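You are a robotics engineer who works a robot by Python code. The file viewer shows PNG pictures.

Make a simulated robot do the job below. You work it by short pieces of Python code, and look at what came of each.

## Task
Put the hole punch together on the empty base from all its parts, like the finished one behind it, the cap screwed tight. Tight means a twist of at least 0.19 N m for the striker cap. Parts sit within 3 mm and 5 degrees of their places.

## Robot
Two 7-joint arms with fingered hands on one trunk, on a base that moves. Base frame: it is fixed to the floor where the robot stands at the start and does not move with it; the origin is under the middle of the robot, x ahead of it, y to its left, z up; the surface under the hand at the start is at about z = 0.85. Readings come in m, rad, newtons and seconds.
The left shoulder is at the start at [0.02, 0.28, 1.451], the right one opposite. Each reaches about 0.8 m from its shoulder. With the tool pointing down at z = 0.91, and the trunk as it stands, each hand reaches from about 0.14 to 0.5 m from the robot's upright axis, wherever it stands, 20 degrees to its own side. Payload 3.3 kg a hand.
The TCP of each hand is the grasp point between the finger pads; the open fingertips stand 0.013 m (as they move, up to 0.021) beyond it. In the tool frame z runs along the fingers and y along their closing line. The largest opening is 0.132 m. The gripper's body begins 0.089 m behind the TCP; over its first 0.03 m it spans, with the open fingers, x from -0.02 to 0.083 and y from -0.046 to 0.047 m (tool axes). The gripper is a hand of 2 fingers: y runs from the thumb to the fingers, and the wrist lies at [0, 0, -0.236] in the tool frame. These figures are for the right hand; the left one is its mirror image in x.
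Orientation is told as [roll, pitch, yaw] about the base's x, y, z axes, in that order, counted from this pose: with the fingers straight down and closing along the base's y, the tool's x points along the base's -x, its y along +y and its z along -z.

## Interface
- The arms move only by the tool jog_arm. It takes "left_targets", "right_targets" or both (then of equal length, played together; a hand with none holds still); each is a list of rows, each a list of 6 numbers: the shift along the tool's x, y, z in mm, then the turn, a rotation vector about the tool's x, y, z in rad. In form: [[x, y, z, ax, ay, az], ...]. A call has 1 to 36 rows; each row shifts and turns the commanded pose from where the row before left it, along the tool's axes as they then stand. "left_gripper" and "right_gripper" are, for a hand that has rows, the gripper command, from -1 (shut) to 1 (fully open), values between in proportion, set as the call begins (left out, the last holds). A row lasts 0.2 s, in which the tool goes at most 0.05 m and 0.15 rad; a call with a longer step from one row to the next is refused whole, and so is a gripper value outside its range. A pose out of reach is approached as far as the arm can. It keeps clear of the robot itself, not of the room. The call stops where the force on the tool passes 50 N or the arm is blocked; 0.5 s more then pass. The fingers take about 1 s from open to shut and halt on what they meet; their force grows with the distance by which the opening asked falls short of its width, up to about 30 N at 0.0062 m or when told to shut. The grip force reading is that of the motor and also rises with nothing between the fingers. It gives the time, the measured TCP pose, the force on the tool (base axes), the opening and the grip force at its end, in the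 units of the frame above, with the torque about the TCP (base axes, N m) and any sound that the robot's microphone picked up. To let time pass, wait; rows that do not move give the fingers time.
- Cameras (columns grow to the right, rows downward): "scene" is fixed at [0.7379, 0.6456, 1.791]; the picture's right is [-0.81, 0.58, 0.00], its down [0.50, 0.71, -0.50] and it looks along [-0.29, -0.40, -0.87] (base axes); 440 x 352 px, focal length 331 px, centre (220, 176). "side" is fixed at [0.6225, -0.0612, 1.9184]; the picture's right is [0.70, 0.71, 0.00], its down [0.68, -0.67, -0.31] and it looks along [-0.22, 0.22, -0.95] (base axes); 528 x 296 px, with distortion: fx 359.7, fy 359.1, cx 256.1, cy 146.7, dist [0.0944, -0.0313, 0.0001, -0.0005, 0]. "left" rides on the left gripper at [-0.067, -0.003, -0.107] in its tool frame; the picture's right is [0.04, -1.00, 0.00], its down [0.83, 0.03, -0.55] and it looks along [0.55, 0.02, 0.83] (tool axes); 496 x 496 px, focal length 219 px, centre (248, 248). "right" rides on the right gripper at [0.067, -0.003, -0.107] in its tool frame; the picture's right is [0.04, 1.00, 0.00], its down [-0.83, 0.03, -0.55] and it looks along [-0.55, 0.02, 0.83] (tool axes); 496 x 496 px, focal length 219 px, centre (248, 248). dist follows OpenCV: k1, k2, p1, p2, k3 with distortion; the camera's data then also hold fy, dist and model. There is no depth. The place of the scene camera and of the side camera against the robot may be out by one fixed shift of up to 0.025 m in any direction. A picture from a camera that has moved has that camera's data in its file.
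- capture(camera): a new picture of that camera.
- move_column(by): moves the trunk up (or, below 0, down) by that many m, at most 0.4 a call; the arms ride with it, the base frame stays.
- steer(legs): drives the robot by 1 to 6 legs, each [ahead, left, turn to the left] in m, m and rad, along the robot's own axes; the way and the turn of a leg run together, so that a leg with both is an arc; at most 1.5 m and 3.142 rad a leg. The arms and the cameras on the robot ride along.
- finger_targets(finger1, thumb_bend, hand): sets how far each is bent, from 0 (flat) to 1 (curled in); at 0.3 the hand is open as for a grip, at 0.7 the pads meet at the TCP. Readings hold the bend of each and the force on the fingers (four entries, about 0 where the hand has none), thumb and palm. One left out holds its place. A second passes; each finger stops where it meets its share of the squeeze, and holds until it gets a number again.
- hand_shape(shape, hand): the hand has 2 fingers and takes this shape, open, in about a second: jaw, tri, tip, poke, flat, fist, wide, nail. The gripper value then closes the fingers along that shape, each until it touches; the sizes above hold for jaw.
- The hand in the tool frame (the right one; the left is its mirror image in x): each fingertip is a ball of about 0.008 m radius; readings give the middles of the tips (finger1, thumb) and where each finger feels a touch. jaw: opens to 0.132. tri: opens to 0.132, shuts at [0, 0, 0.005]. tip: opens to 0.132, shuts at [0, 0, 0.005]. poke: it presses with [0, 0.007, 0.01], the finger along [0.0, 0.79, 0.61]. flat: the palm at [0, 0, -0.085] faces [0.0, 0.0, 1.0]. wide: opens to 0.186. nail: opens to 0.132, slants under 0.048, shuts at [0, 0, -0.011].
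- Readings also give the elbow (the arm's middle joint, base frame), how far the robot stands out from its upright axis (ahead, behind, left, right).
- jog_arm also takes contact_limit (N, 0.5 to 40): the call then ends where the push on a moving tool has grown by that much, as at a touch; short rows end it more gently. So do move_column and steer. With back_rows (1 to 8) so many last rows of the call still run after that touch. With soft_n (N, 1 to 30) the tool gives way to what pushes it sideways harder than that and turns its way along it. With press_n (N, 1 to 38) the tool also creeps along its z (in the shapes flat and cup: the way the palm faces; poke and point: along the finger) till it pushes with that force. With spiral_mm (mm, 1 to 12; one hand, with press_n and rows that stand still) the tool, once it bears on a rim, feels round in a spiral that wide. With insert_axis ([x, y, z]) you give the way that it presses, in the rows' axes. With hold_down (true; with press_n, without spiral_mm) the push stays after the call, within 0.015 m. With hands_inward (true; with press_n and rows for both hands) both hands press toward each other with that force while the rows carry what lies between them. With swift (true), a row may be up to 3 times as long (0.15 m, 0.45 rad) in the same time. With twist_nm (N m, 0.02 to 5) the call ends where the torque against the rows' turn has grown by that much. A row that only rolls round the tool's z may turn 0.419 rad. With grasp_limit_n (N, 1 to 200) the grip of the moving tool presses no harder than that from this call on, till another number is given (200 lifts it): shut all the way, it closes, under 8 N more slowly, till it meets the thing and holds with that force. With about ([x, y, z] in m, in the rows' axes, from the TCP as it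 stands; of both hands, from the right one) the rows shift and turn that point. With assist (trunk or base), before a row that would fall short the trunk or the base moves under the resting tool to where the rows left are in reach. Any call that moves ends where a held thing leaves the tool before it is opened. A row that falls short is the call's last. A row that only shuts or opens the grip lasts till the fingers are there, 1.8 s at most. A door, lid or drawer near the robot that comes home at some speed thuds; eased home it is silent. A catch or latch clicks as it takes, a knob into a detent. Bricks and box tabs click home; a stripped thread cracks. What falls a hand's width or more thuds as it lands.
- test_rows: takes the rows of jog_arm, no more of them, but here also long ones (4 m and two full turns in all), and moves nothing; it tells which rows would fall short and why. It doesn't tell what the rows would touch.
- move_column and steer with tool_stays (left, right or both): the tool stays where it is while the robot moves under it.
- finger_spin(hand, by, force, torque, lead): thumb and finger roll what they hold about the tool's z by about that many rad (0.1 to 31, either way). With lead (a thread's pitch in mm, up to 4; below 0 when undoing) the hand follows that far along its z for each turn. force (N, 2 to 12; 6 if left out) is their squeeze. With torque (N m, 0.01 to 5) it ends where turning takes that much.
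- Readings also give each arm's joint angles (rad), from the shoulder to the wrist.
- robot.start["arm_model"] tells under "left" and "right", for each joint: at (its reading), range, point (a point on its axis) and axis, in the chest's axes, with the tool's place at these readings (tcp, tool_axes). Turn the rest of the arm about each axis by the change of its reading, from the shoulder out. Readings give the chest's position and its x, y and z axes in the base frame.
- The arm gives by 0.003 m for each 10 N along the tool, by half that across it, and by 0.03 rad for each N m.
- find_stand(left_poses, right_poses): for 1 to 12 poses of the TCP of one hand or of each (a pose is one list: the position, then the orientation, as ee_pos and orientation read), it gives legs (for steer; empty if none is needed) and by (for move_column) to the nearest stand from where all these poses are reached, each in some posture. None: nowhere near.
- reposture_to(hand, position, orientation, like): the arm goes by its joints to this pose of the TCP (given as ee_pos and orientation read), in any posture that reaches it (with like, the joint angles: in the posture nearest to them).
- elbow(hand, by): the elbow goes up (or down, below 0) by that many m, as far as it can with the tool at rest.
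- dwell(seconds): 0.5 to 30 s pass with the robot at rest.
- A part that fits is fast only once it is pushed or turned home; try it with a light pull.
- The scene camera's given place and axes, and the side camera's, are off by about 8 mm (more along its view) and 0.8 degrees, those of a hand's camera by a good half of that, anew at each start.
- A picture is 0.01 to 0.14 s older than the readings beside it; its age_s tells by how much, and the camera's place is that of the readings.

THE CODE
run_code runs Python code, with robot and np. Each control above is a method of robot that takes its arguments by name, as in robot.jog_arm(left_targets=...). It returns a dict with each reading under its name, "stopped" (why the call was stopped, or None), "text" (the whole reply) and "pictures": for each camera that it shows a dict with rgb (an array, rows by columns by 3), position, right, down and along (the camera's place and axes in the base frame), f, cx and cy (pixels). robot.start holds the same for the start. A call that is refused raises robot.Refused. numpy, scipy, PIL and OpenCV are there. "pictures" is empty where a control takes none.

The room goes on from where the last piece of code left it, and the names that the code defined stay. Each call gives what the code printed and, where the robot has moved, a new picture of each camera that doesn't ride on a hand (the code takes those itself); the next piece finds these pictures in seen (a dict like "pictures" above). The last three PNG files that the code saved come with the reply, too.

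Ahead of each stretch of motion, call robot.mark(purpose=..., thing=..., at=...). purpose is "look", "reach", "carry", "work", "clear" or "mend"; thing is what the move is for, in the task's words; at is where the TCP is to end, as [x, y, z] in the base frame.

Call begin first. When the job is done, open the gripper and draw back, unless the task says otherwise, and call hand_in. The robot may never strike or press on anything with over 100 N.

Request:
begin()

```text
The code runs in /workdir/runs/start0.
t: 0.0
left_ee_pos: [0.3558, 0.4543, 1.147]
left_orientation: [0.0, 0.002, -0.001]
left_contact_force: [-0.1, -0.1, 0.6]
left_moment: [0.02, -0.01, -0.01]
left_opening: 0.1315
left_finger_force: 0.1
left_shape: jaw
left_bend: [0.3, 0.3]
left_finger forces: [0.1, 0.1, 0.0, 0.0, 0.0, 0.0]
left_fingertips: [[-0.0003, 0.0747, 0.0044], [0.0002, -0.075, 0.0046]]
left_joint angles: [-0.822, 2.269, 0.358, 1.817, -0.895, 0.302, -2.377]
left_elbow: [0.1841, 0.4975, 1.5679]
right_ee_pos: [0.3463, 0.0213, 1.2371]
right_orientation: [0.001, 0.002, 0.001]
right_contact_force: [0.4, -0.4, -0.5]
right_moment: [0.02, 0.0, -0.02]
right_opening: 0.1321
right_finger_force: 0.0
right_shape: jaw
right_bend: [0.3, 0.3]
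right_finger forces: [0.0, 0.0, 0.0, 0.0, 0.0, 0.1]
right_fingertips: [[0.0006, 0.0739, 0.005], [-0.0001, -0.0739, 0.0049]]
right_joint angles: [1.946, -0.26, -1.688, 1.293, -1.463, 0.405, 1.555]
right_elbow: [0.2767, -0.1768, 1.5463]
trunk travel left (down, up): [-0.732, 0.029]
robot x, y, heading: [0.0009, 0.0002, -0.004]
stands out: [0.448, 0.28, 0.576, 0.34]
chest position: [0.0065, 0.0038, 1.4518]
chest axes: [[1.0, 0.0, -0.0036], [0.0, 1.0, -0.0023], [0.0036, 0.0023, 1.0]]
at 0 s; pictures: scene, side
```

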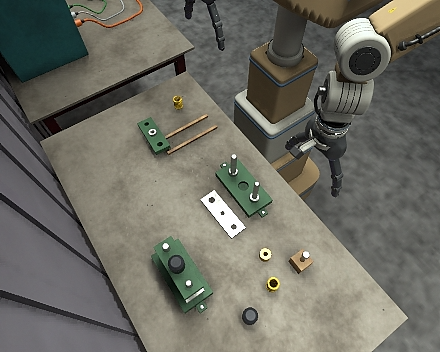

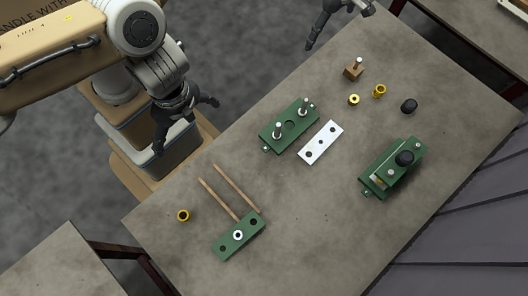

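```python
from PIL import Image
import cv2, json
print(robot.start.keys())
P=robot.start['pictures']
for k,v in P.items():
    print(k,{a:b for a,b in v.items() if a!='rgb'})
def up(rgb,box,s,name):
    x0,y0,x1,y1=box
    im=Image.fromarray(rgb[y0:y1,x0:x1]).resize(((x1-x0)*s,(y1-y0)*s),Image.BICUBIC); im.save(name)
up(P['scene']['rgb'],(120,80,330,340),5,'a.png')
up(P['side']['rgb'],(160,40,450,280),4,'b.png')
cl=robot.capture(camera='left'); cr=robot.capture(camera='right')
print(cl.keys())
L0=cl['pictures']['left'];R0=cr['pictures']['right']
Image.fromarray(np.hstack([L0['rgb'],R0['rgb']])).resize((1984,992),Image.BICUBIC).save('c.png')
print({a:b for a,b in L0.items() if a!='rgb'})
print(robot.start['arm_model'])
```

```text
dict_keys(['stopped', 'text', 't', 'left_ee_pos', 'left_orientation', 'left_contact_force', 'left_moment', 'left_opening', 'left_finger_force', 'left_shape', 'left_bend', 'left_finger forces', 'left_fingertips', 'left_joint angles', 'left_elbow', 'right_ee_pos', 'right_orientation', 'right_contact_force', 'right_moment', 'right_opening', 'right_finger_force', 'right_shape', 'right_bend', 'right_finger forces', 'right_fingertips', 'right_joint angles', 'right_elbow', 'trunk travel left (down, up)', 'robot x, y, heading', 'stands out', 'chest position', 'chest axes', 'pictures', 'arm_model'])
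scene {'position': array([0.7379, 0.6456, 1.791 ]), 'right': array([-0.8143,  0.5805,  0.    ]), 'down': array([ 0.5042,  0.7072, -0.4957]), 'along': array([-0.2878, -0.4036, -0.8685]), 'f': 330.7, 'cx': 220.0, 'cy': 176.0, 'age_s': 0.051}
right {'position': array([0.2799, 0.0175, 1.3439]), 'right': array([-4.190e-02,  9.992e-01,  4.000e-04]), 'down': array([0.8329, 0.0348, 0.5523]), 'along': array([ 0.5518,  0.0234, -0.8336]), 'f': 219.4, 'cx': 248.0, 'cy': 248.0, 'age_s': 0.041}
left {'position': array([0.4219, 0.4532, 1.2557]), 'right': array([-0.0416, -0.9991,  0.0014]), 'down': array([-0.8327,  0.0354,  0.5525]), 'along': array([-0.552 ,  0.0218, -0.8336]), 'f': 219.4, 'cx': 248.0, 'cy': 248.0, 'age_s': 0.036}
side {'position': array([ 0.6225, -0.0612,  1.9184]), 'right': array([0.7008, 0.7133, 0.    ]), 'down': array([ 0.6784, -0.6665, -0.309 ]), 'along': array([-0.2204,  0.2165, -0.9511]), 'f': 359.7, 'cx': 256.1, 'cy': 146.7, 'fy': 359.1, 'dist': array([ 0.0944, -0.0313,  0.0001, -0.0005,  0.    ]), 'model': 'radial', 'age_s': 0.033}
dict_keys(['stopped', 'text', 'taken', 'pictures'])
{'position': array([0.4219, 0.4532, 1.2557]), 'right': array([-0.0416, -0.9991,  0.0014]), 'down': array([-0.8327,  0.0354,  0.5525]), 'along': array([-0.552 ,  0.0218, -0.8336]), 'f': 219.4, 'cx': 248.0, 'cy': 248.0, 'age_s': 0.036}
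{'left': {'at': [-0.82222, 2.26893, 0.35727, 1.81776, -0.895, 0.30229, -2.37661], 'range': [[-1.15192, 2.96706], [-0.40143, 2.56563], [-2.56563, 2.56563], [0.03491, 2.51327], [-1.46608, 1.46608], [-2.00713, 2.00713], [-3.00197, 3.00197]], 'point': [[0.0148, 0.2107, 0.0015], [0.0148, 0.2768, 0.0016], [0.0558, 0.3436, 0.0401], [0.1752, 0.4932, 0.1158], [0.3316, 0.4327, 0.0068], [0.3467, 0.4482, -0.0606], [0.347, 0.4484, -0.1156]], 'axis': [[0.0, -1.0, -0.0023], [0.6832, 0.0017, -0.7302], [-0.4694, -0.765, -0.441], [-0.285, 0.6039, -0.7443], [-0.6594, -0.6871, -0.305], [-0.7211, 0.6929, -0.002], [-0.0068, -0.0042, 1.0]], 'slides': [False, False, False, False, False, False, False], 'tcp': [0.3483, 0.4492, -0.2969], 'tool_axes': [[-1.0, 0.0005, -0.0068], [0.0005, 1.0, 0.0042], [0.0068, 0.0042, -1.0]]}, 'right': {'at': [1.94639, -0.26075, -1.68738, 1.29381, -1.46241, 0.40422, 1.55561], 'range': [[-1.15192, 2.96706], [-0.40143, 2.56563], [-2.56563, 2.56563], [0.03491, 2.51327], [-1.46608, 1.46608], [-2.00713, 2.00713], [-3.00197, 3.00197]], 'point': [[0.0148, -0.2176, 0.0005], [0.0149, -0.2836, 0.0003], [0.0933, -0.2612, 0.0316], [0.2707, -0.1816, 0.0989], [0.3082, 0.0147, 0.0914], [0.3365, 0.0146, 0.0265], [0.3368, 0.0148, -0.0285]], 'axis': [[0.0, -1.0, -0.0023], [0.3701, 0.0022, -0.929], [0.8976, 0.257, 0.3582], [-0.3954, 0.1103, 0.9119], [0.9167, -0.0155, 0.3994], [0.015, 0.9999, 0.0043], [0.0067, 0.0042, -1.0]], 'slides': [False, False, False, False, False, False, False], 'tcp': [0.338, 0.0156, -0.2098], 'tool_axes': [[-1.0, -0.0001, -0.0067], [-0.0002, 1.0, 0.0042], [0.0067, 0.0042, -1.0]]}}
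at 0 s; pictures: a.png, b.png, c.png
```

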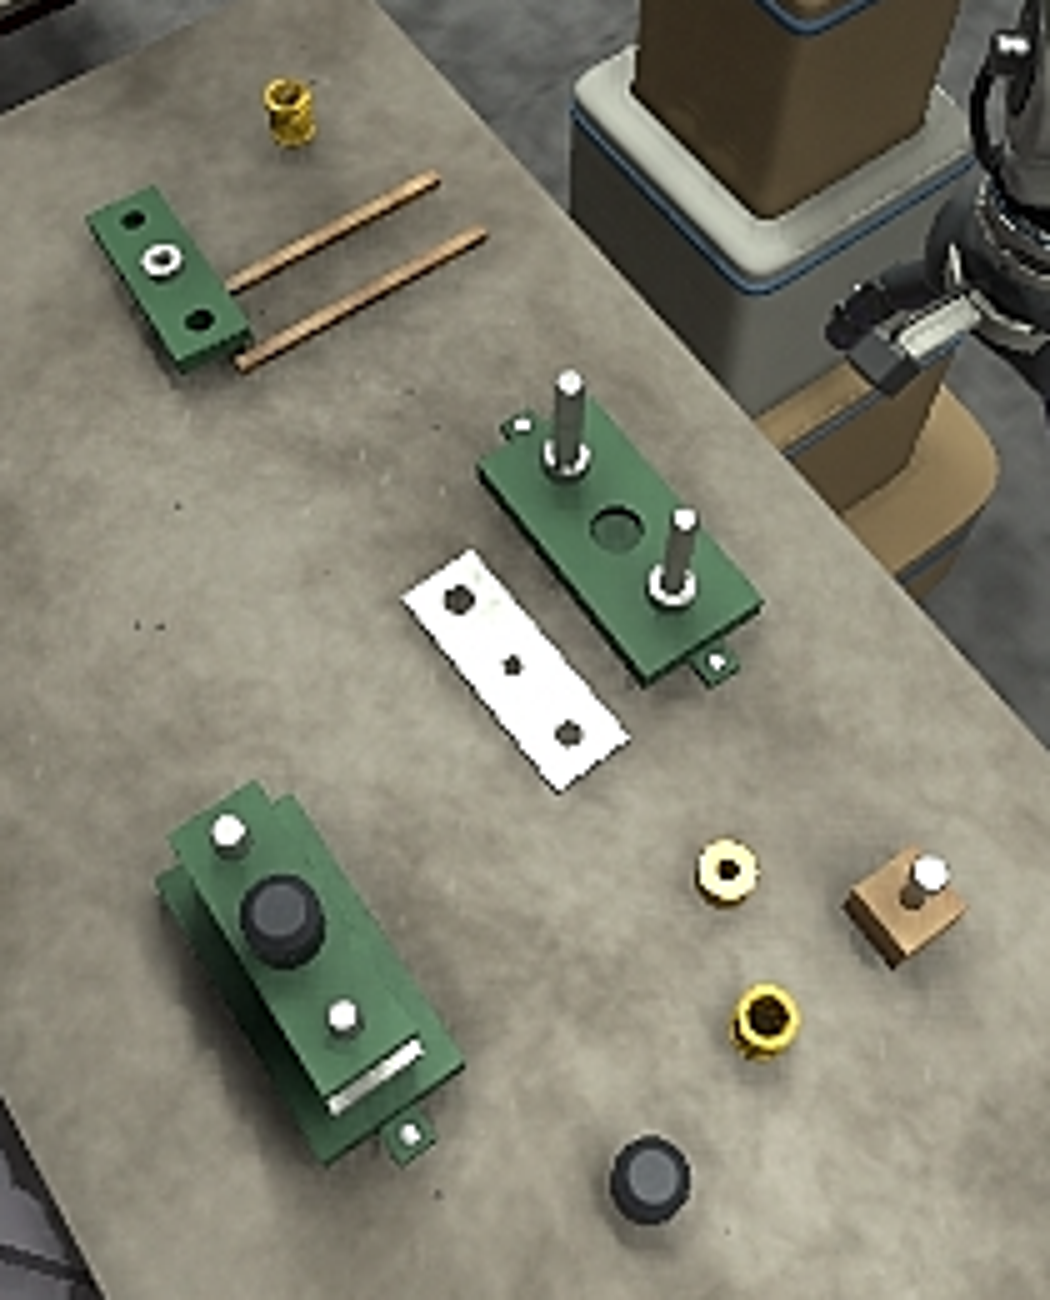

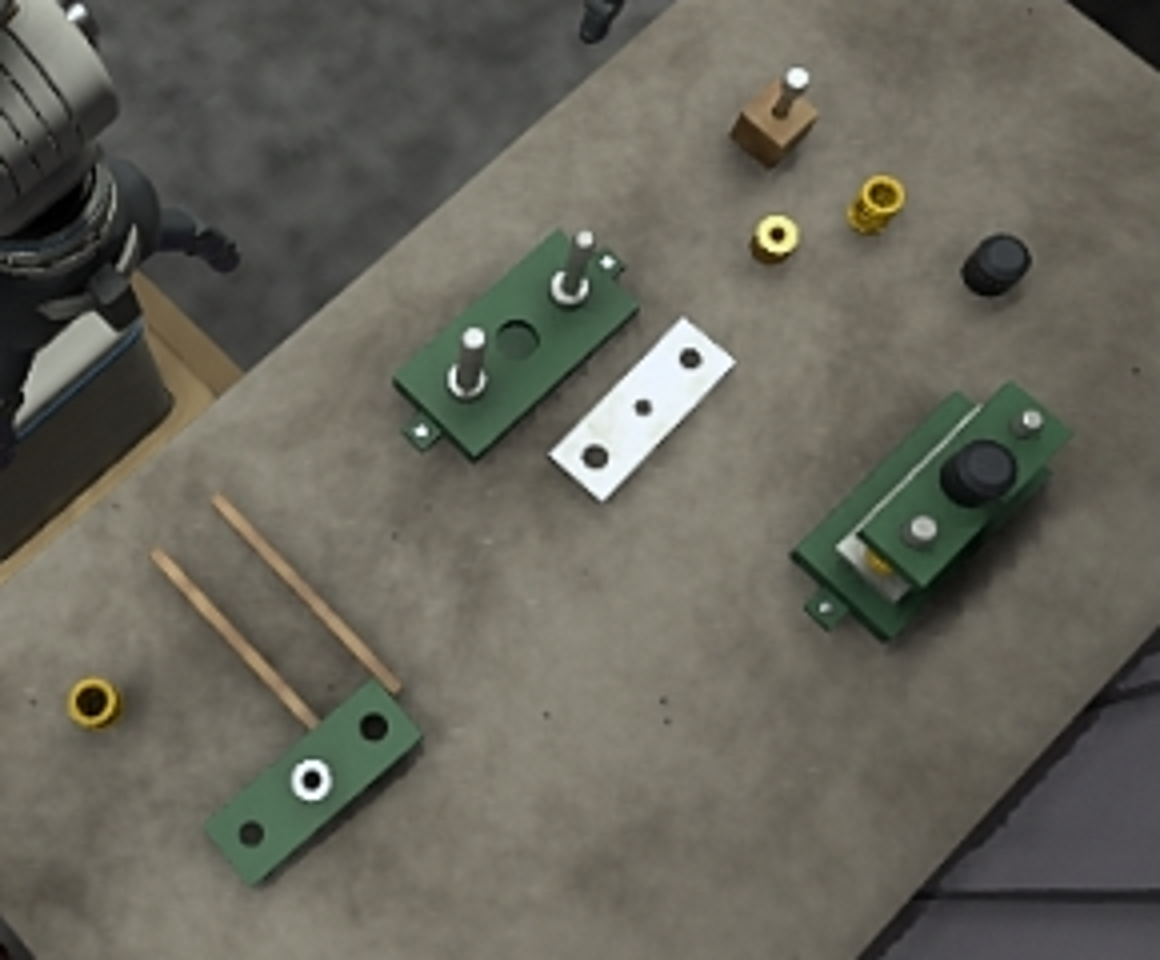

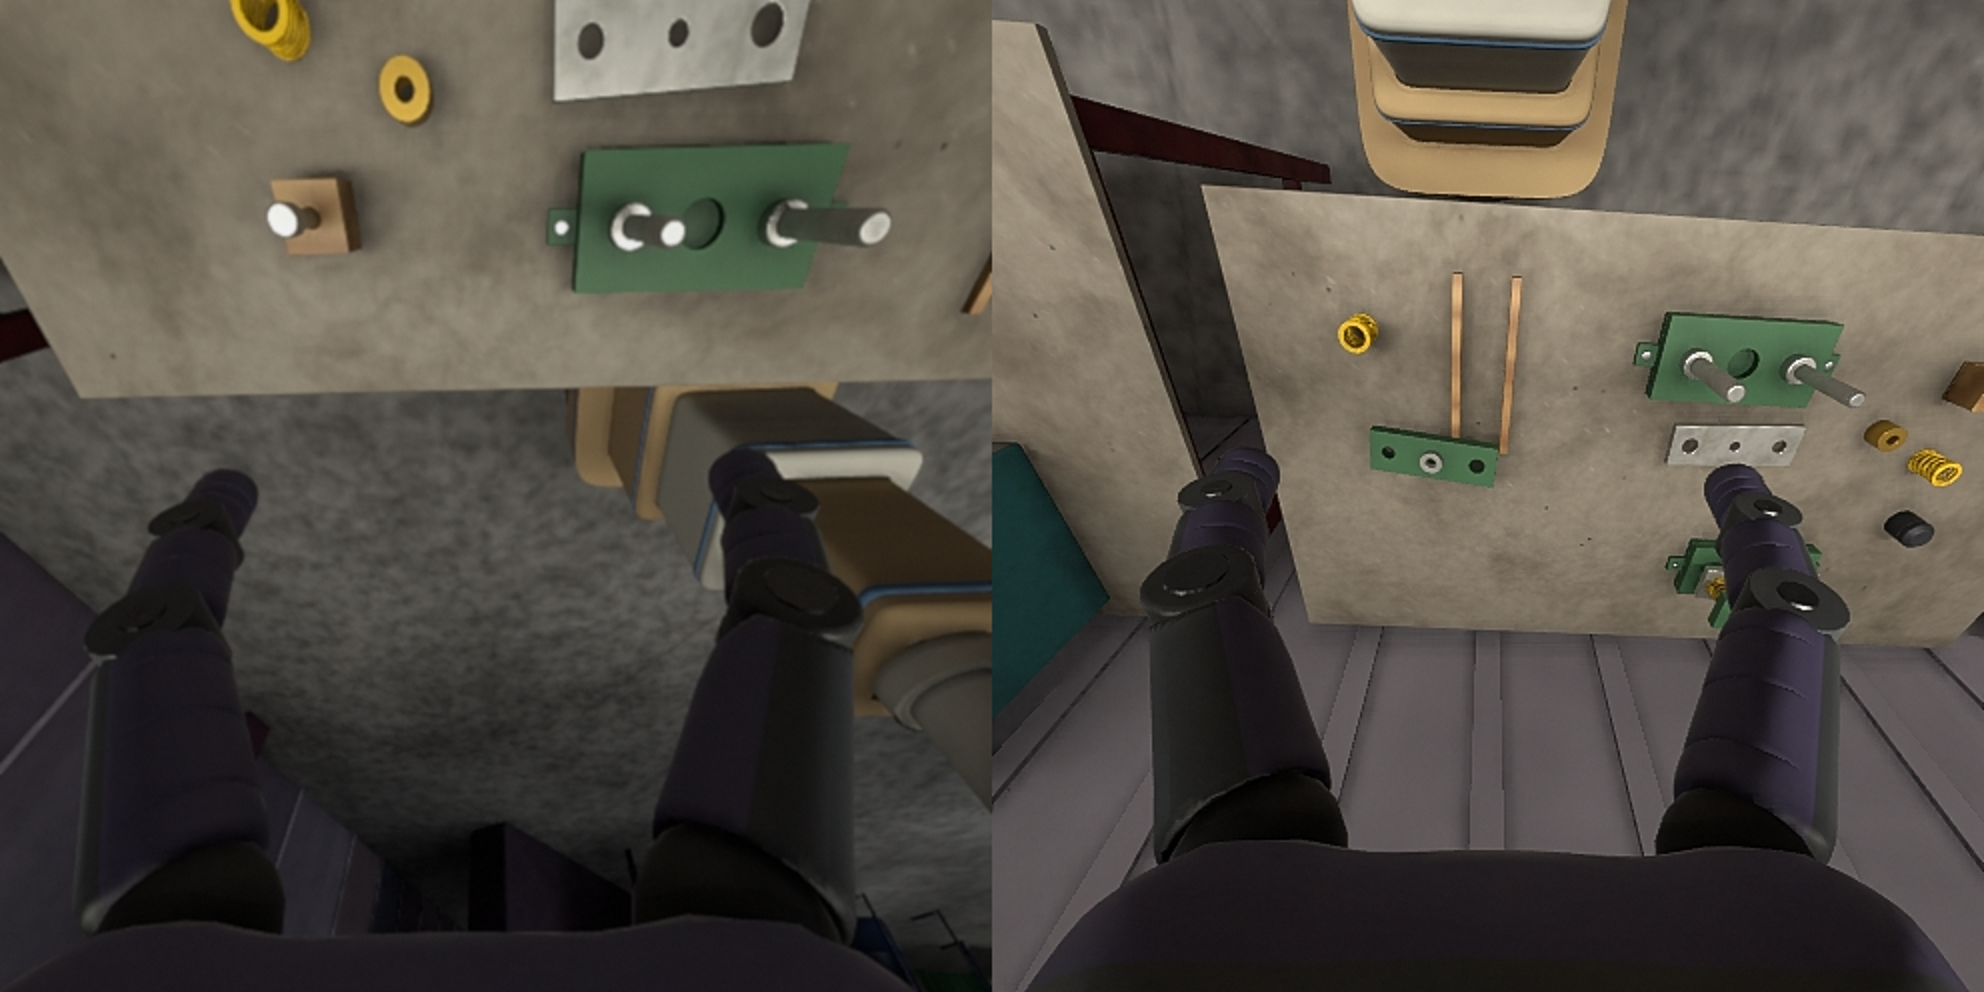

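```python
S0=P['scene'];D0=P['side']
def crop(rgb,box,s,grid=False,gam=1.0):
    x0,y0,x1,y1=box
    a=rgb[y0:y1,x0:x1]
    if gam!=1: a=(255*(a/255.)**gam).astype(np.uint8)
    im=np.array(Image.fromarray(a).resize(((x1-x0)*s,(y1-y0)*s),Image.BICUBIC))
    if grid:
        for x in range((x0+grid-1)//grid*grid,x1,grid):
            X=int((x-x0+0.5)*s); cv2.line(im,(X,0),(X,8),(255,0,0),1); cv2.putText(im,str(x),(X-12,20),0,0.4,(255,0,0),1)
        for y in range((y0+grid-1)//grid*grid,y1,grid):
            Y=int((y-y0+0.5)*s); cv2.line(im,(0,Y),(8,Y),(255,0,0),1); cv2.putText(im,str(y),(10,Y+4),0,0.4,(255,0,0),1)
    return im
def save(name,*ims):
    h=max(i.shape[0] for i in ims)
    Image.fromarray(np.hstack([np.pad(i,((0,h-i.shape[0]),(0,4),(0,0))) for i in ims])).save(name)
save('a.png',crop(S0['rgb'],(140,225,225,320),9,10,0.7),crop(D0['rgb'],(350,125,435,210),9,10,0.7))
save('b.png',crop(R0['rgb'],(160,120,290,260),7,10),crop(R0['rgb'],(310,140,496,330),5,10))
save('c.png',crop(L0['rgb'],(100,0,496,170),4,20))
```

```text
at 0 s; pictures: a.png, b.png, c.png
```

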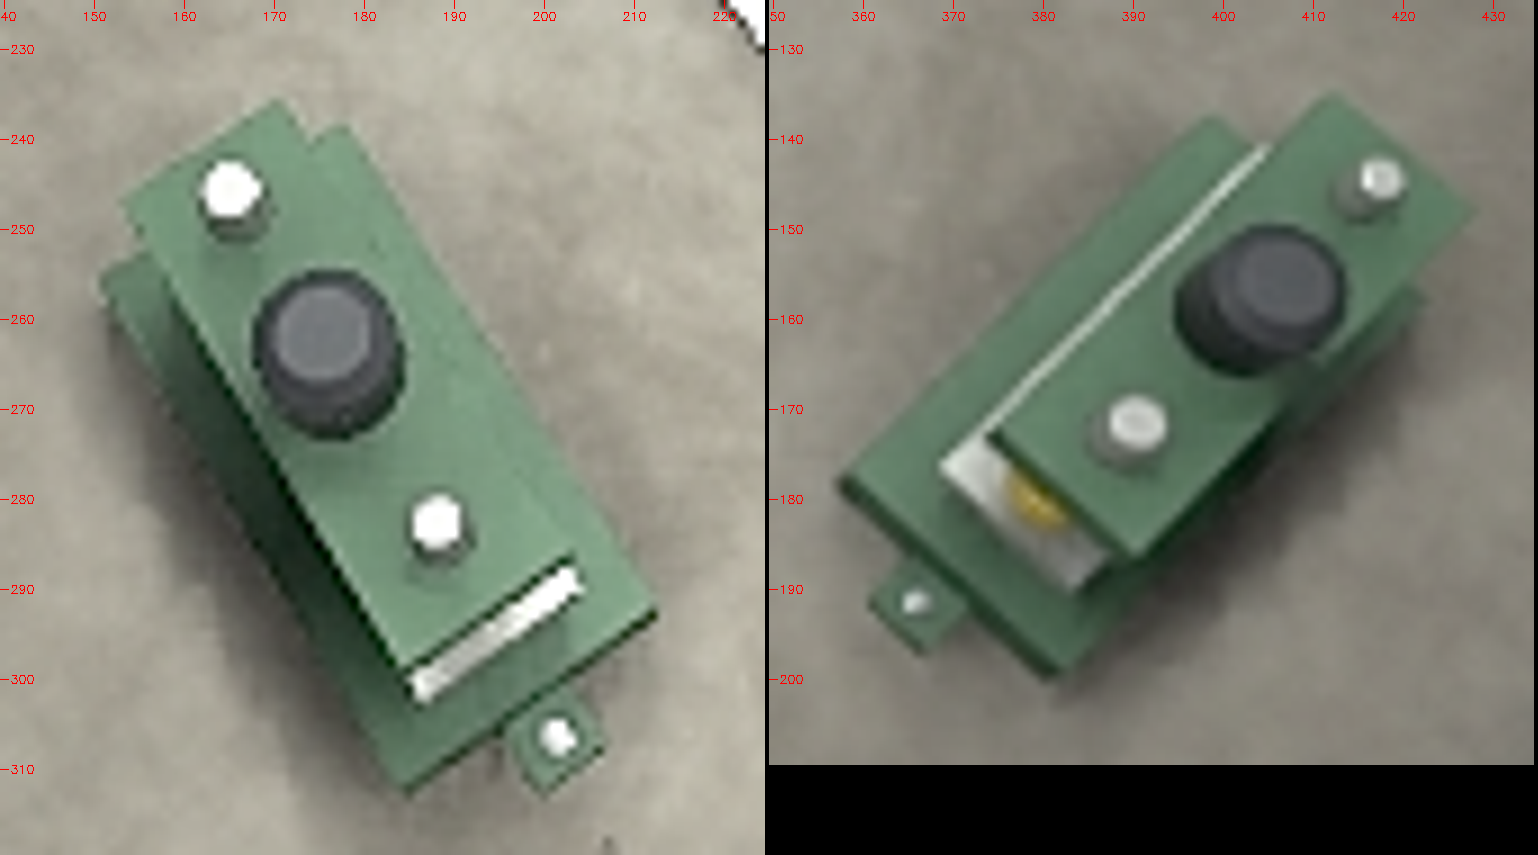

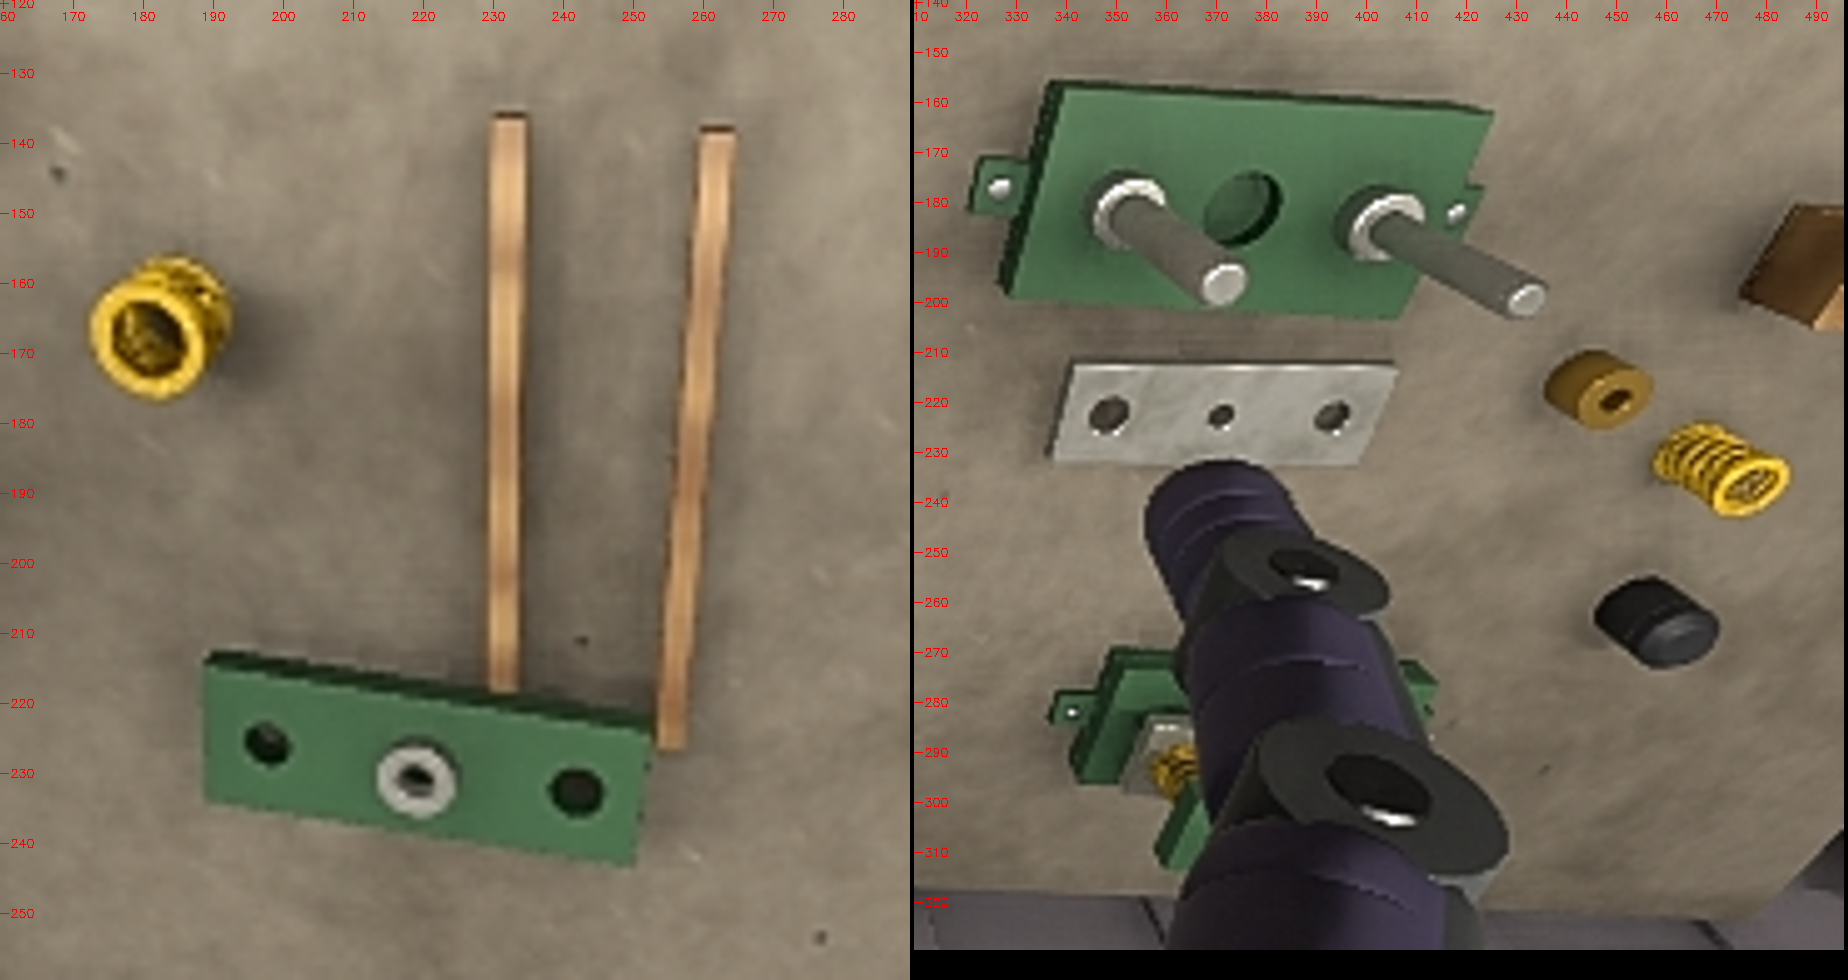

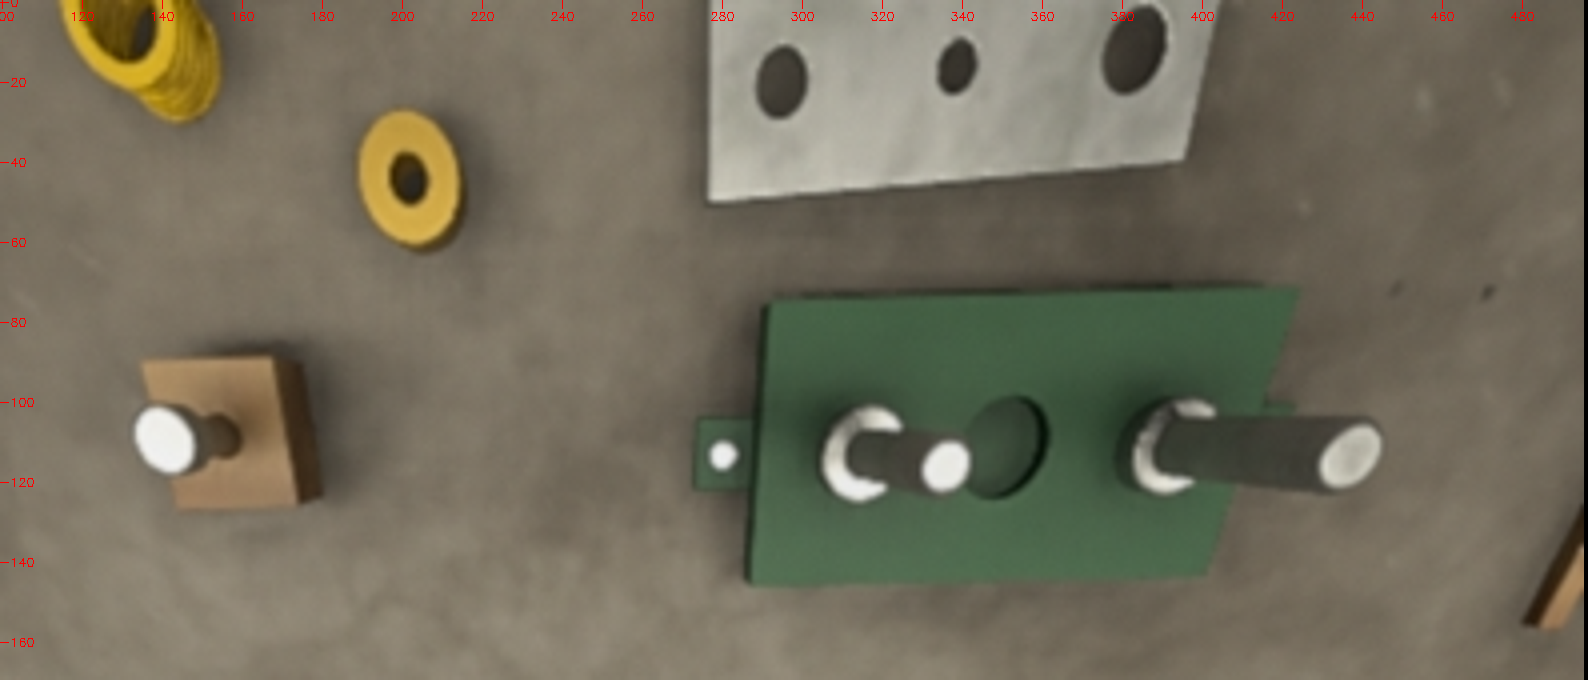

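```python
from scipy.spatial.transform import Rotation as Rot
from scipy.optimize import least_squares
np.set_printoptions(precision=4,suppress=True,linewidth=160)
def camR(c):
    M=np.array([c['right'],c['down'],c['along']]).T
    U,_,Vt=np.linalg.svd(M); return U@Vt
def proj(c,X,d=None):
    R=camR(c);p=np.array(c['position'],float)
    if d is not None:
        p=p+R@d[:3]; R=R@Rot.from_rotvec(d[3:6]).as_matrix()
    q=(np.atleast_2d(X)-p)@R
    x=q[:,0]/q[:,2];y=q[:,1]/q[:,2]
    if 'dist' in c:
        k1,k2,p1,p2,k3=c['dist'];r2=x*x+y*y;g=1+k1*r2+k2*r2**2+k3*r2**3
        x,y=x*g+2*p1*x*y+p2*(r2+2*x*x),y*g+p1*(r2+2*y*y)+2*p2*x*y
    o=np.stack([c['cx']+c['f']*x,c['cy']+c.get('fy',c['f'])*y],1)
    return o[0] if np.ndim(X)==1 else o
def ray(c,uv,d=None):
    R=camR(c);p=np.array(c['position'],float)
    if d is not None:
        p=p+R@d[:3]; R=R@Rot.from_rotvec(d[3:6]).as_matrix()
    x=(uv[0]-c['cx'])/c['f'];y=(uv[1]-c['cy'])/c.get('fy',c['f'])
    if 'dist' in c:
        x,y=cv2.undistortPoints(np.array([[[x,y]]],float),np.eye(3),np.array(c['dist']))[0,0]
    v=R@np.array([x,y,1.]);return p,v/np.linalg.norm(v)
def onz(c,uv,z,d=None):
    p,v=ray(c,uv,d);return p+v*(z-p[2])/v[2]
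obs={'S0':dict(postA=(233.8,156.4),postB=(257.0,183.6),scrA=(224.4,165.0),scrB=(263.2,212.4),plA=(211.8,199.6),plM=(222.4,213.0),plB=(233.6,226.8),die=(265.6,254.0),spr2=(273.4,283.2),spr1=(177.6,99.2),cap=(250.4,314.8),pun=(306,254.6),tpB=(146.6,123.8),tpM=(152.2,131.8),tpA=(159.8,144),fA=(165.8,246.2),fB=(188.4,283.2),fcap=(175.8,262.0)),
'D0':dict(postA=(278.5,125),postB=(306,100),scrA=(265.25,147.75),scrB=(311.75,105.5),plA=(308.75,154.25),plM=(320.75,141.75),plB=(332.5,129.5),die=(354.25,98.5),spr2=(380.75,88.5),spr1=(183,215.5),cap=(410.75,104.5),pun=(359.25,59.5),tpB=(222.75,248.5),tpM=(238,235),tpA=(253.5,221.75),fA=(390.75,172),fB=(418,145),fcap=(407.3,156.3),fscr=(366.25,191.75)),
'R0':dict(spr1=(181.3,168.3),tpB=(198.3,226.3),tpM=(219.4,231.4),tpA=(242.4,233.1),postA=(371.8,196.6),postB=(432.4,199.6),scrA=(327.2,177.4),scrB=(418.6,182.4),plA=(349,222.8),plM=(371.4,223),plB=(393.6,223.2),die=(450.2,219.8),spr2=(477.4,237),cap=(463.2,267.6),fscr=(341.8,282.4)),
'L0':dict(postA=(437.5,114),postB=(336.5,116.5),scrB=(280.75,113.75),plA=(383.75,12.25),plM=(339.25,16.5),plB=(295.5,20.5),die=(202.25,44.5),pun=(141.25,110))}
cams={'S0':S0,'D0':D0,'R0':R0,'L0':L0}
def bundle(obs,cams,sig=0.35):
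    names=sorted({n for o in obs.values() for n in o})
    X0=[]
    for n in names:
        k=[k for k in obs if n in obs[k]][0]; X0.append(onz(cams[k],obs[k][n],0.87))
    grp='SDRL'
    def res(x):
        d={g:x[6*i:6*i+6] for i,g in enumerate(grp)}; sh=x[24:27]; X=x[27:].reshape(-1,3); r=[]
        for k,o in obs.items():
            idx=[names.index(n) for n in o]; uv=np.array(list(o.values()))
            Y=X[idx]-(sh if k[0] in 'SD' else 0)
            r.append(((proj(cams[k],Y,d[k[0]])-uv)/sig).ravel())
        for g in grp:
            s=1 if g in 'SD' else 0.55
            r.append(d[g]/(s*np.array([.005,.005,.008,.008,.008,.008])))
        r.append(sh/0.012)
        return np.concatenate(r)
    s=least_squares(res,np.concatenate([np.zeros(27),np.ravel(X0)]),loss='soft_l1')
    x=s.x; C=np.linalg.inv(s.jac.T@s.jac); sd=np.sqrt(np.diag(C))[27:].reshape(-1,3)
    return {g:x[6*i:6*i+6] for i,g in enumerate(grp)},x[24:27],dict(zip(names,x[27:].reshape(-1,3))),dict(zip(names,sd)),s
dc,sh,PT,SD,s=bundle(obs,cams)
print(dc,sh,np.sqrt(np.mean(s.fun**2)))
for n in PT: print(n,PT[n],SD[n])
for a,b in [('postA','postB'),('plA','plB'),('tpA','tpB'),('fA','fB')]: print(a,b,np.linalg.norm(PT[a]-PT[b]),np.degrees(np.arctan2(*(PT[b]-PT[a])[[1,0]])))
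```

```text
{'S': array([-0.0005,  0.0013, -0.0049, -0.0049, -0.0023, -0.0012]), 'D': array([-0.0015,  0.0004,  0.0049, -0.0003,  0.0025, -0.0032]), 'R': array([ 0.0009, -0.0005, -0.0061,  0.0027, -0.0011,  0.0027]), 'L': array([ 0.0009, -0.0015, -0.0003,  0.0007,  0.004 , -0.0025])} [ 0.0021  0.0018 -0.0055] 0.3283468911998347
cap [0.6201 0.608  0.888 ] [0.0038 0.0042 0.0054]
die [0.4874 0.5071 0.8777] [0.0032 0.0035 0.0051]
fA [0.7069 0.3606 0.9726] [0.004  0.003  0.0045]
fB [0.7093 0.4705 0.9733] [0.0041 0.0034 0.0047]
fcap [0.708  0.4153 0.9923] [0.004  0.0032 0.0045]
fscr [0.7053 0.3123 0.8647] [0.0042 0.0031 0.0058]
plA [0.5114 0.2772 0.8634] [0.0031 0.0027 0.005 ]
plB [0.5081 0.3874 0.8635] [0.0032 0.003  0.005 ]
plM [0.5097 0.3324 0.8634] [0.0031 0.0028 0.005 ]
postA [0.4054 0.2436 0.9734] [0.0028 0.0025 0.0041]
postB [0.4069 0.3541 0.9734] [0.0028 0.0026 0.0041]
pun [0.4208 0.5797 0.943 ] [0.003  0.0039 0.0049]
scrA [0.4046 0.1975 0.8621] [0.003  0.0027 0.0051]
scrB [0.4074 0.4018 0.8635] [0.003 0.003 0.005]
spr1 [ 0.3907 -0.1121  0.889 ] [0.0032 0.0041 0.0056]
spr2 [0.5234 0.5823 0.8924] [0.0033 0.004  0.0052]
tpA [0.5401 0.0156 0.8822] [0.0034 0.0033 0.0052]
tpB [ 0.5317 -0.0935  0.8707] [0.0035 0.004  0.0055]
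tpM [ 0.536  -0.04    0.8854] [0.0034 0.0036 0.0052]
postA postB 0.11050270800324664 89.18351358154396
plA plB 0.11018507211262454 91.70045160636309
tpA tpB 0.11006603483231304 -94.40769894260801
fA fB 0.10997812706548762 88.7174058351448
at 0 s; pictures: none, as the robot has not moved
```

```python
def C(k):
    c=dict(cams[k]); d=dc[k[0]]; R=camR(c); p=np.array(c['position'])+R@d[:3]+(sh if k[0] in 'SD' else 0); R=R@Rot.from_rotvec(d[3:]).as_matrix()
    c.update(position=p,right=R[:,0],down=R[:,1],along=R[:,2]); return c
def tri(lst):
    A=np.zeros((3,3));b=np.zeros(3);rs=[]
    for c,uv in lst:
        p,v=ray(c,uv);M=np.eye(3)-np.outer(v,v);A+=M;b+=M@p;rs.append((M,p))
    X=np.linalg.solve(A,b);return X,max(np.linalg.norm(M@(X-p)) for M,p in rs)
cS,cD,cR,cL=[C(k) for k in ['S0','D0','R0','L0']]
# base corners (top)
print('base top near-robot +y',tri([(cL,(100+750/4,583/4)),(cR,(310+(1493-914)/5,140+114/5)),(cS,(120+763/5,80+603/5))]))
print('base top far +y',tri([(cL,(100+770/4,303/4)),(cR,(310+(1397-914)/5,140+319/5)),(cS,(120+646/5,80+680/5))]))
print('base top far -y',tri([(cL,(100+1300/4,287/4)),(cR,(310+(1011-914)/5,140+299/5)),(cS,(120+476/5,80+465/5))]))
print('base top near -y',tri([(cL,(100+1205/4,576/4)),(cR,(310+(1064-914)/5,140+87/5))]))
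print('plate near +y',tri([(cL,(100+708/4,201/4)),(cR,(310+(1397-914)/5,140+368/5)),(cS,(120+631/5,80+738/5))]))
print('plate near -y',tri([(cL,(100+1186/4,159/4)),(cR,(310+(1076-914)/5,140+365/5)),(cS,(120+472/5,80+548/5))]))
print('plate far +y',tri([(cD,(160+736/4,40+362/4)),(cR,(310+(1361-914)/5,140+466/5)),(cS,(120+558/5,80+794/5))]))
print('plate far -y',tri([(cD,(160+603/4,40+501/4)),(cR,(310+(1053-914)/5,140+464/5)),(cS,(120+400/5,80+598/5))]))
print('spot',tri([(cL,(100+1488/4,293/4)),(cS,(120+436/5,80+427/5)),(cD,(160+394/4,40+537/4))]))
print('table corner -y',tri([(cR,((1202-992)/2,185/2)),(cD,(121,221)),(cS,(188,72))]))
print('stick1 end',tri([(cR,(160+510/7,120+119/7)),(cD,(160+154/4,40+552/4)),(cS,(120+436/5,80+176/5))]))
print('stick2 end',tri([(cR,(160+717/7,120+132/7)),(cD,(160+216/4,40+498/4)),(cS,(120+484/5,80+232/5))]))
print('stick2 end',tri([(cR,(160+671/7,120+750/7)),(cD,(160+398/4,40+690/4)),(cS,(120+239/5,80+365/5))]))
for nm,r,d_,s_ in [('tp near -y',(204,665),(205,828),(154,184)),('tp far -y',(204,801),(252,886),(85,219)),('tp far +y',(635,866),(422,734),(180,363)),('tp near +y',(650,732),(372,678),(250,328))]:
    print(nm,tri([(cR,(160+r[0]/7,120+r[1]/7)),(cD,(160+d_[0]/4,40+d_[1]/4)),(cS,(120+s_[0]/5,80+s_[1]/5))]))
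print('table corner +y',onz(cL,(40,198),0.856),onz(cS,(406,320),0.856))
save('a.png',crop(S0['rgb'],(220,0,440,220),5,20,0.7))
save('b.png',crop(D0['rgb'],(60,0,260,220),5,20,0.7))
```

```text
base top near-robot +y (array([0.3637, 0.3905, 0.873 ]), np.float64(0.0006730190984044757))
base top far +y (array([0.4527, 0.3892, 0.8737]), np.float64(0.0009582029268260766))
base top far -y (array([0.4503, 0.2097, 0.8745]), np.float64(0.0011233896462842195))
base top near -y (array([0.36  , 0.2096, 0.8742]), np.float64(0.0003957326365699955))
plate near +y (array([0.4807, 0.4098, 0.8627]), np.float64(0.0018461984310068702))
plate near -y (array([0.485 , 0.2533, 0.8647]), np.float64(0.0009113996682544557))
plate far +y (array([0.5349, 0.4126, 0.863 ]), np.float64(0.0015474914134108897))
plate far -y (array([0.5398, 0.2561, 0.8645]), np.float64(0.0006766592021094142))
spot (array([0.4451, 0.1343, 0.8406]), np.float64(0.01815803214692682))
table corner -y (array([ 0.2674, -0.2482,  0.846 ]), np.float64(0.0037554251452178488))
stick1 end (array([ 0.3328, -0.0096,  0.8606]), np.float64(0.00048488917085396125))
stick2 end (array([0.3336, 0.0506, 0.8594]), np.float64(0.0009075156682517184))
stick2 end (array([0.5323, 0.0484, 0.8621]), np.float64(0.0007653727960789819))
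tp near -y (array([ 0.5045, -0.1138,  0.8678]), np.float64(0.0015183553594493924))
tp far -y (array([ 0.5574, -0.1174,  0.8666]), np.float64(0.001672578257365748))
tp far +y (array([0.5678, 0.0373, 0.8829]), np.float64(0.0014534247183991826))
tp near +y (array([0.5154, 0.0395, 0.8812]), np.float64(0.0011620146115177946))
table corner +y [0.288  0.8492 0.856 ] [0.2935 0.8504 0.856 ]
at 0 s; pictures: a.png, b.png
```

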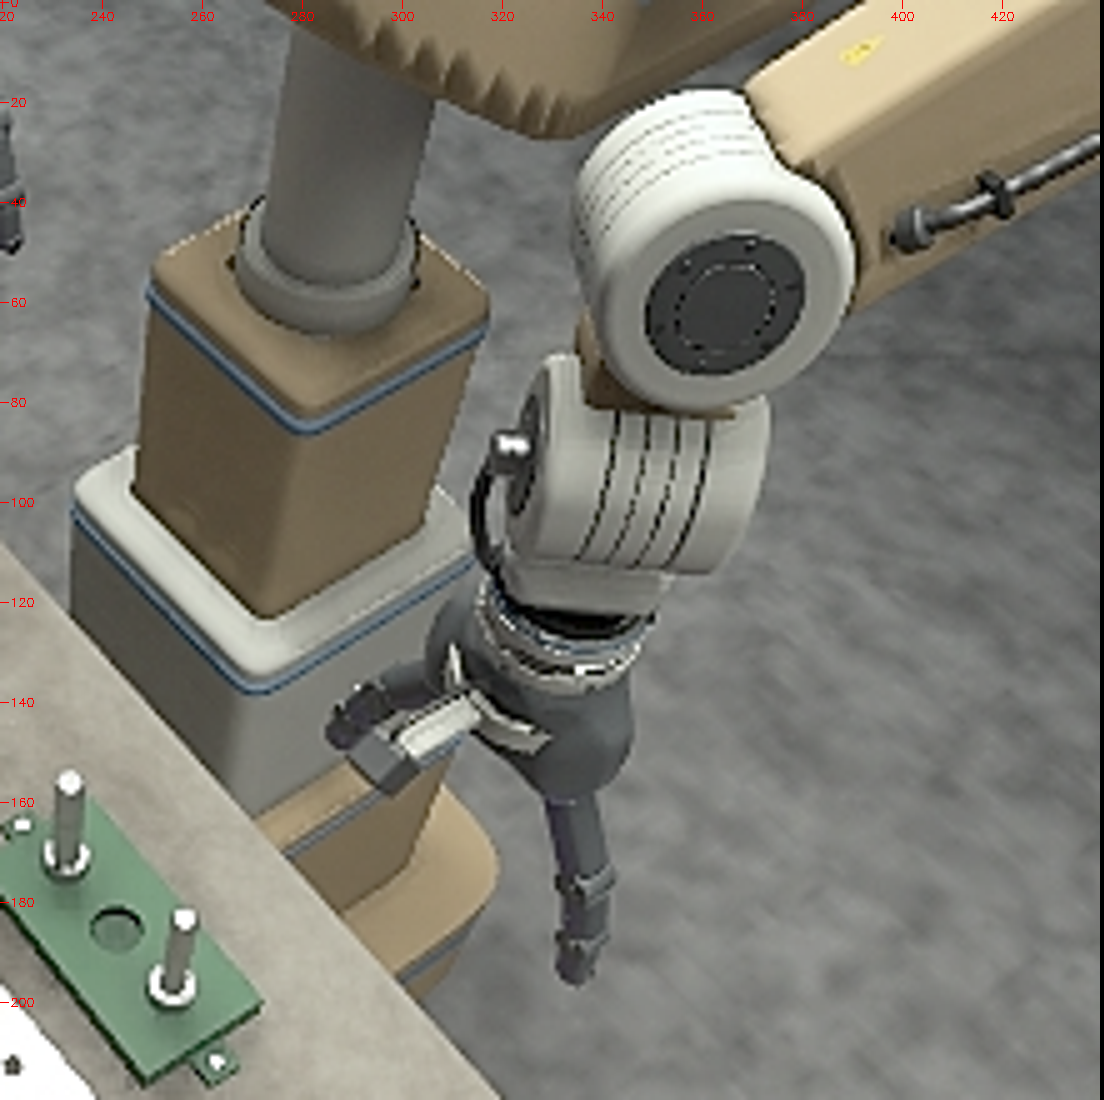

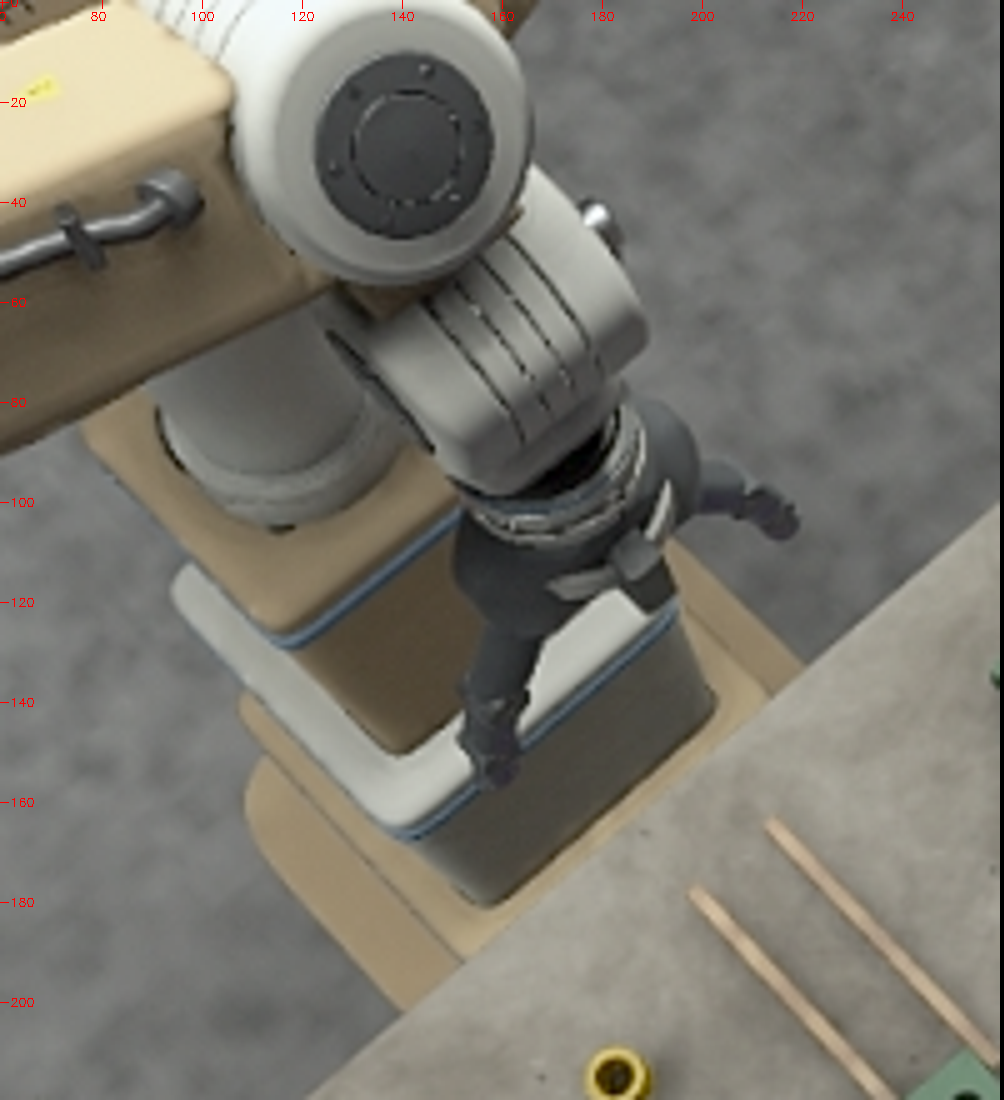

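```python
print('brown col top corner +x+y',tri([(cS,(281,86)),(cL,(992/2,612/2))]))
print('grey col corner +x-y',tri([(cS,(234.5,102)),(cD,(141,167)),(cR,((1365-992)/2,35/2))]))
print('grey col corner +x+y',tri([(cS,(271,138)),(cD,(195,121)),(cR,((1600-992)/2,38/2))]))
print('brown col corner +x-y',tri([(cS,(249.5,57)),(cD,(117,129))]))
AM=robot.start['arm_model']
def fk(side,q):
    m=AM[side];R=np.eye(3);t=np.zeros(3);pts=[]
    for i in range(7):
        a=np.array(m['axis'][i]);a/=np.linalg.norm(a);p=np.array(m['point'][i])
        pts.append(R@p+t)
        Ri=Rot.from_rotvec(a*(q[i]-m['at'][i])).as_matrix()
        t=t+R@(p-Ri@p);R=R@Ri
    return R@np.array(m['tcp'])+t,R@np.array(m['tool_axes']).T,np.array(pts)
R00=np.diag([-1.,1,-1])
def Rrpy(o): return Rot.from_euler('xyz',o).as_matrix()@R00
def rpy(R): return Rot.from_matrix(R@R00).as_euler('xyz')
def Ryaw(deg): return Rrpy([0,0,np.radians(deg)])
def ik(side,p,R,q0,w=0.003,margin=0.08):
    lo,hi=np.array(AM[side]['range']).T
    def f(q):
        pp,RR,_=fk(side,q)
        return np.concatenate([pp-p,0.2*Rot.from_matrix(RR@R.T).as_rotvec(),w*(q-q0)*0.1])
    s=least_squares(f,np.clip(q0,lo+margin+1e-4,hi-margin-1e-4),bounds=(lo+margin,hi-margin))
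    return s.x,np.linalg.norm(s.fun[:6])
h=np.pi/2
Lp=[[.487,.507,.88,0,0,0],[.406,.299,.885,0,0,0.8],[.51,.332,.865,0,0,h],[.406,.299,1.0,0,0,h],[.523,.582,.89,0,0,0],[.407,.354,1.03,0,0,0],[.421,.58,.94,0,0,0],[.406,.299,1.07,0,0,0],[.62,.608,.88,0,0,0]]
Rp=[[.39,-.112,.885,0,0,0],[.405,.244,1.03,0,0,0],[.536,-.04,.875,0,0,h],[.406,.299,1.0,0,0,-h],[.406,.299,.94,0,0,-h]]
r=robot.find_stand(left_poses=Lp,right_poses=Rp);print(r['text'])
r=robot.find_stand(left_poses=Lp);print(r['text'])
r=robot.find_stand(right_poses=Rp);print(r['text'])
```

```text
brown col top corner +x+y (array([0.2167, 0.189 , 1.0938]), np.float64(0.011079706313516551))
grey col corner +x-y (array([ 0.1272, -0.1148,  0.7037]), np.float64(0.0045059451188078714))
grey col corner +x+y (array([0.1251, 0.128 , 0.7097]), np.float64(0.0015870855723027911))
brown col corner +x-y (array([ 0.0921, -0.0824,  0.949 ]), np.float64(0.0003265164759702355))
legs: None
by: None
legs: [[0.15, 0.225, 0.0]]
by: -0.3
legs: [[0.075, 0.225, 0.0], [0.0, 0.0, 0.524]]
by: 0.0
at 0 s; pictures: scene, side
```

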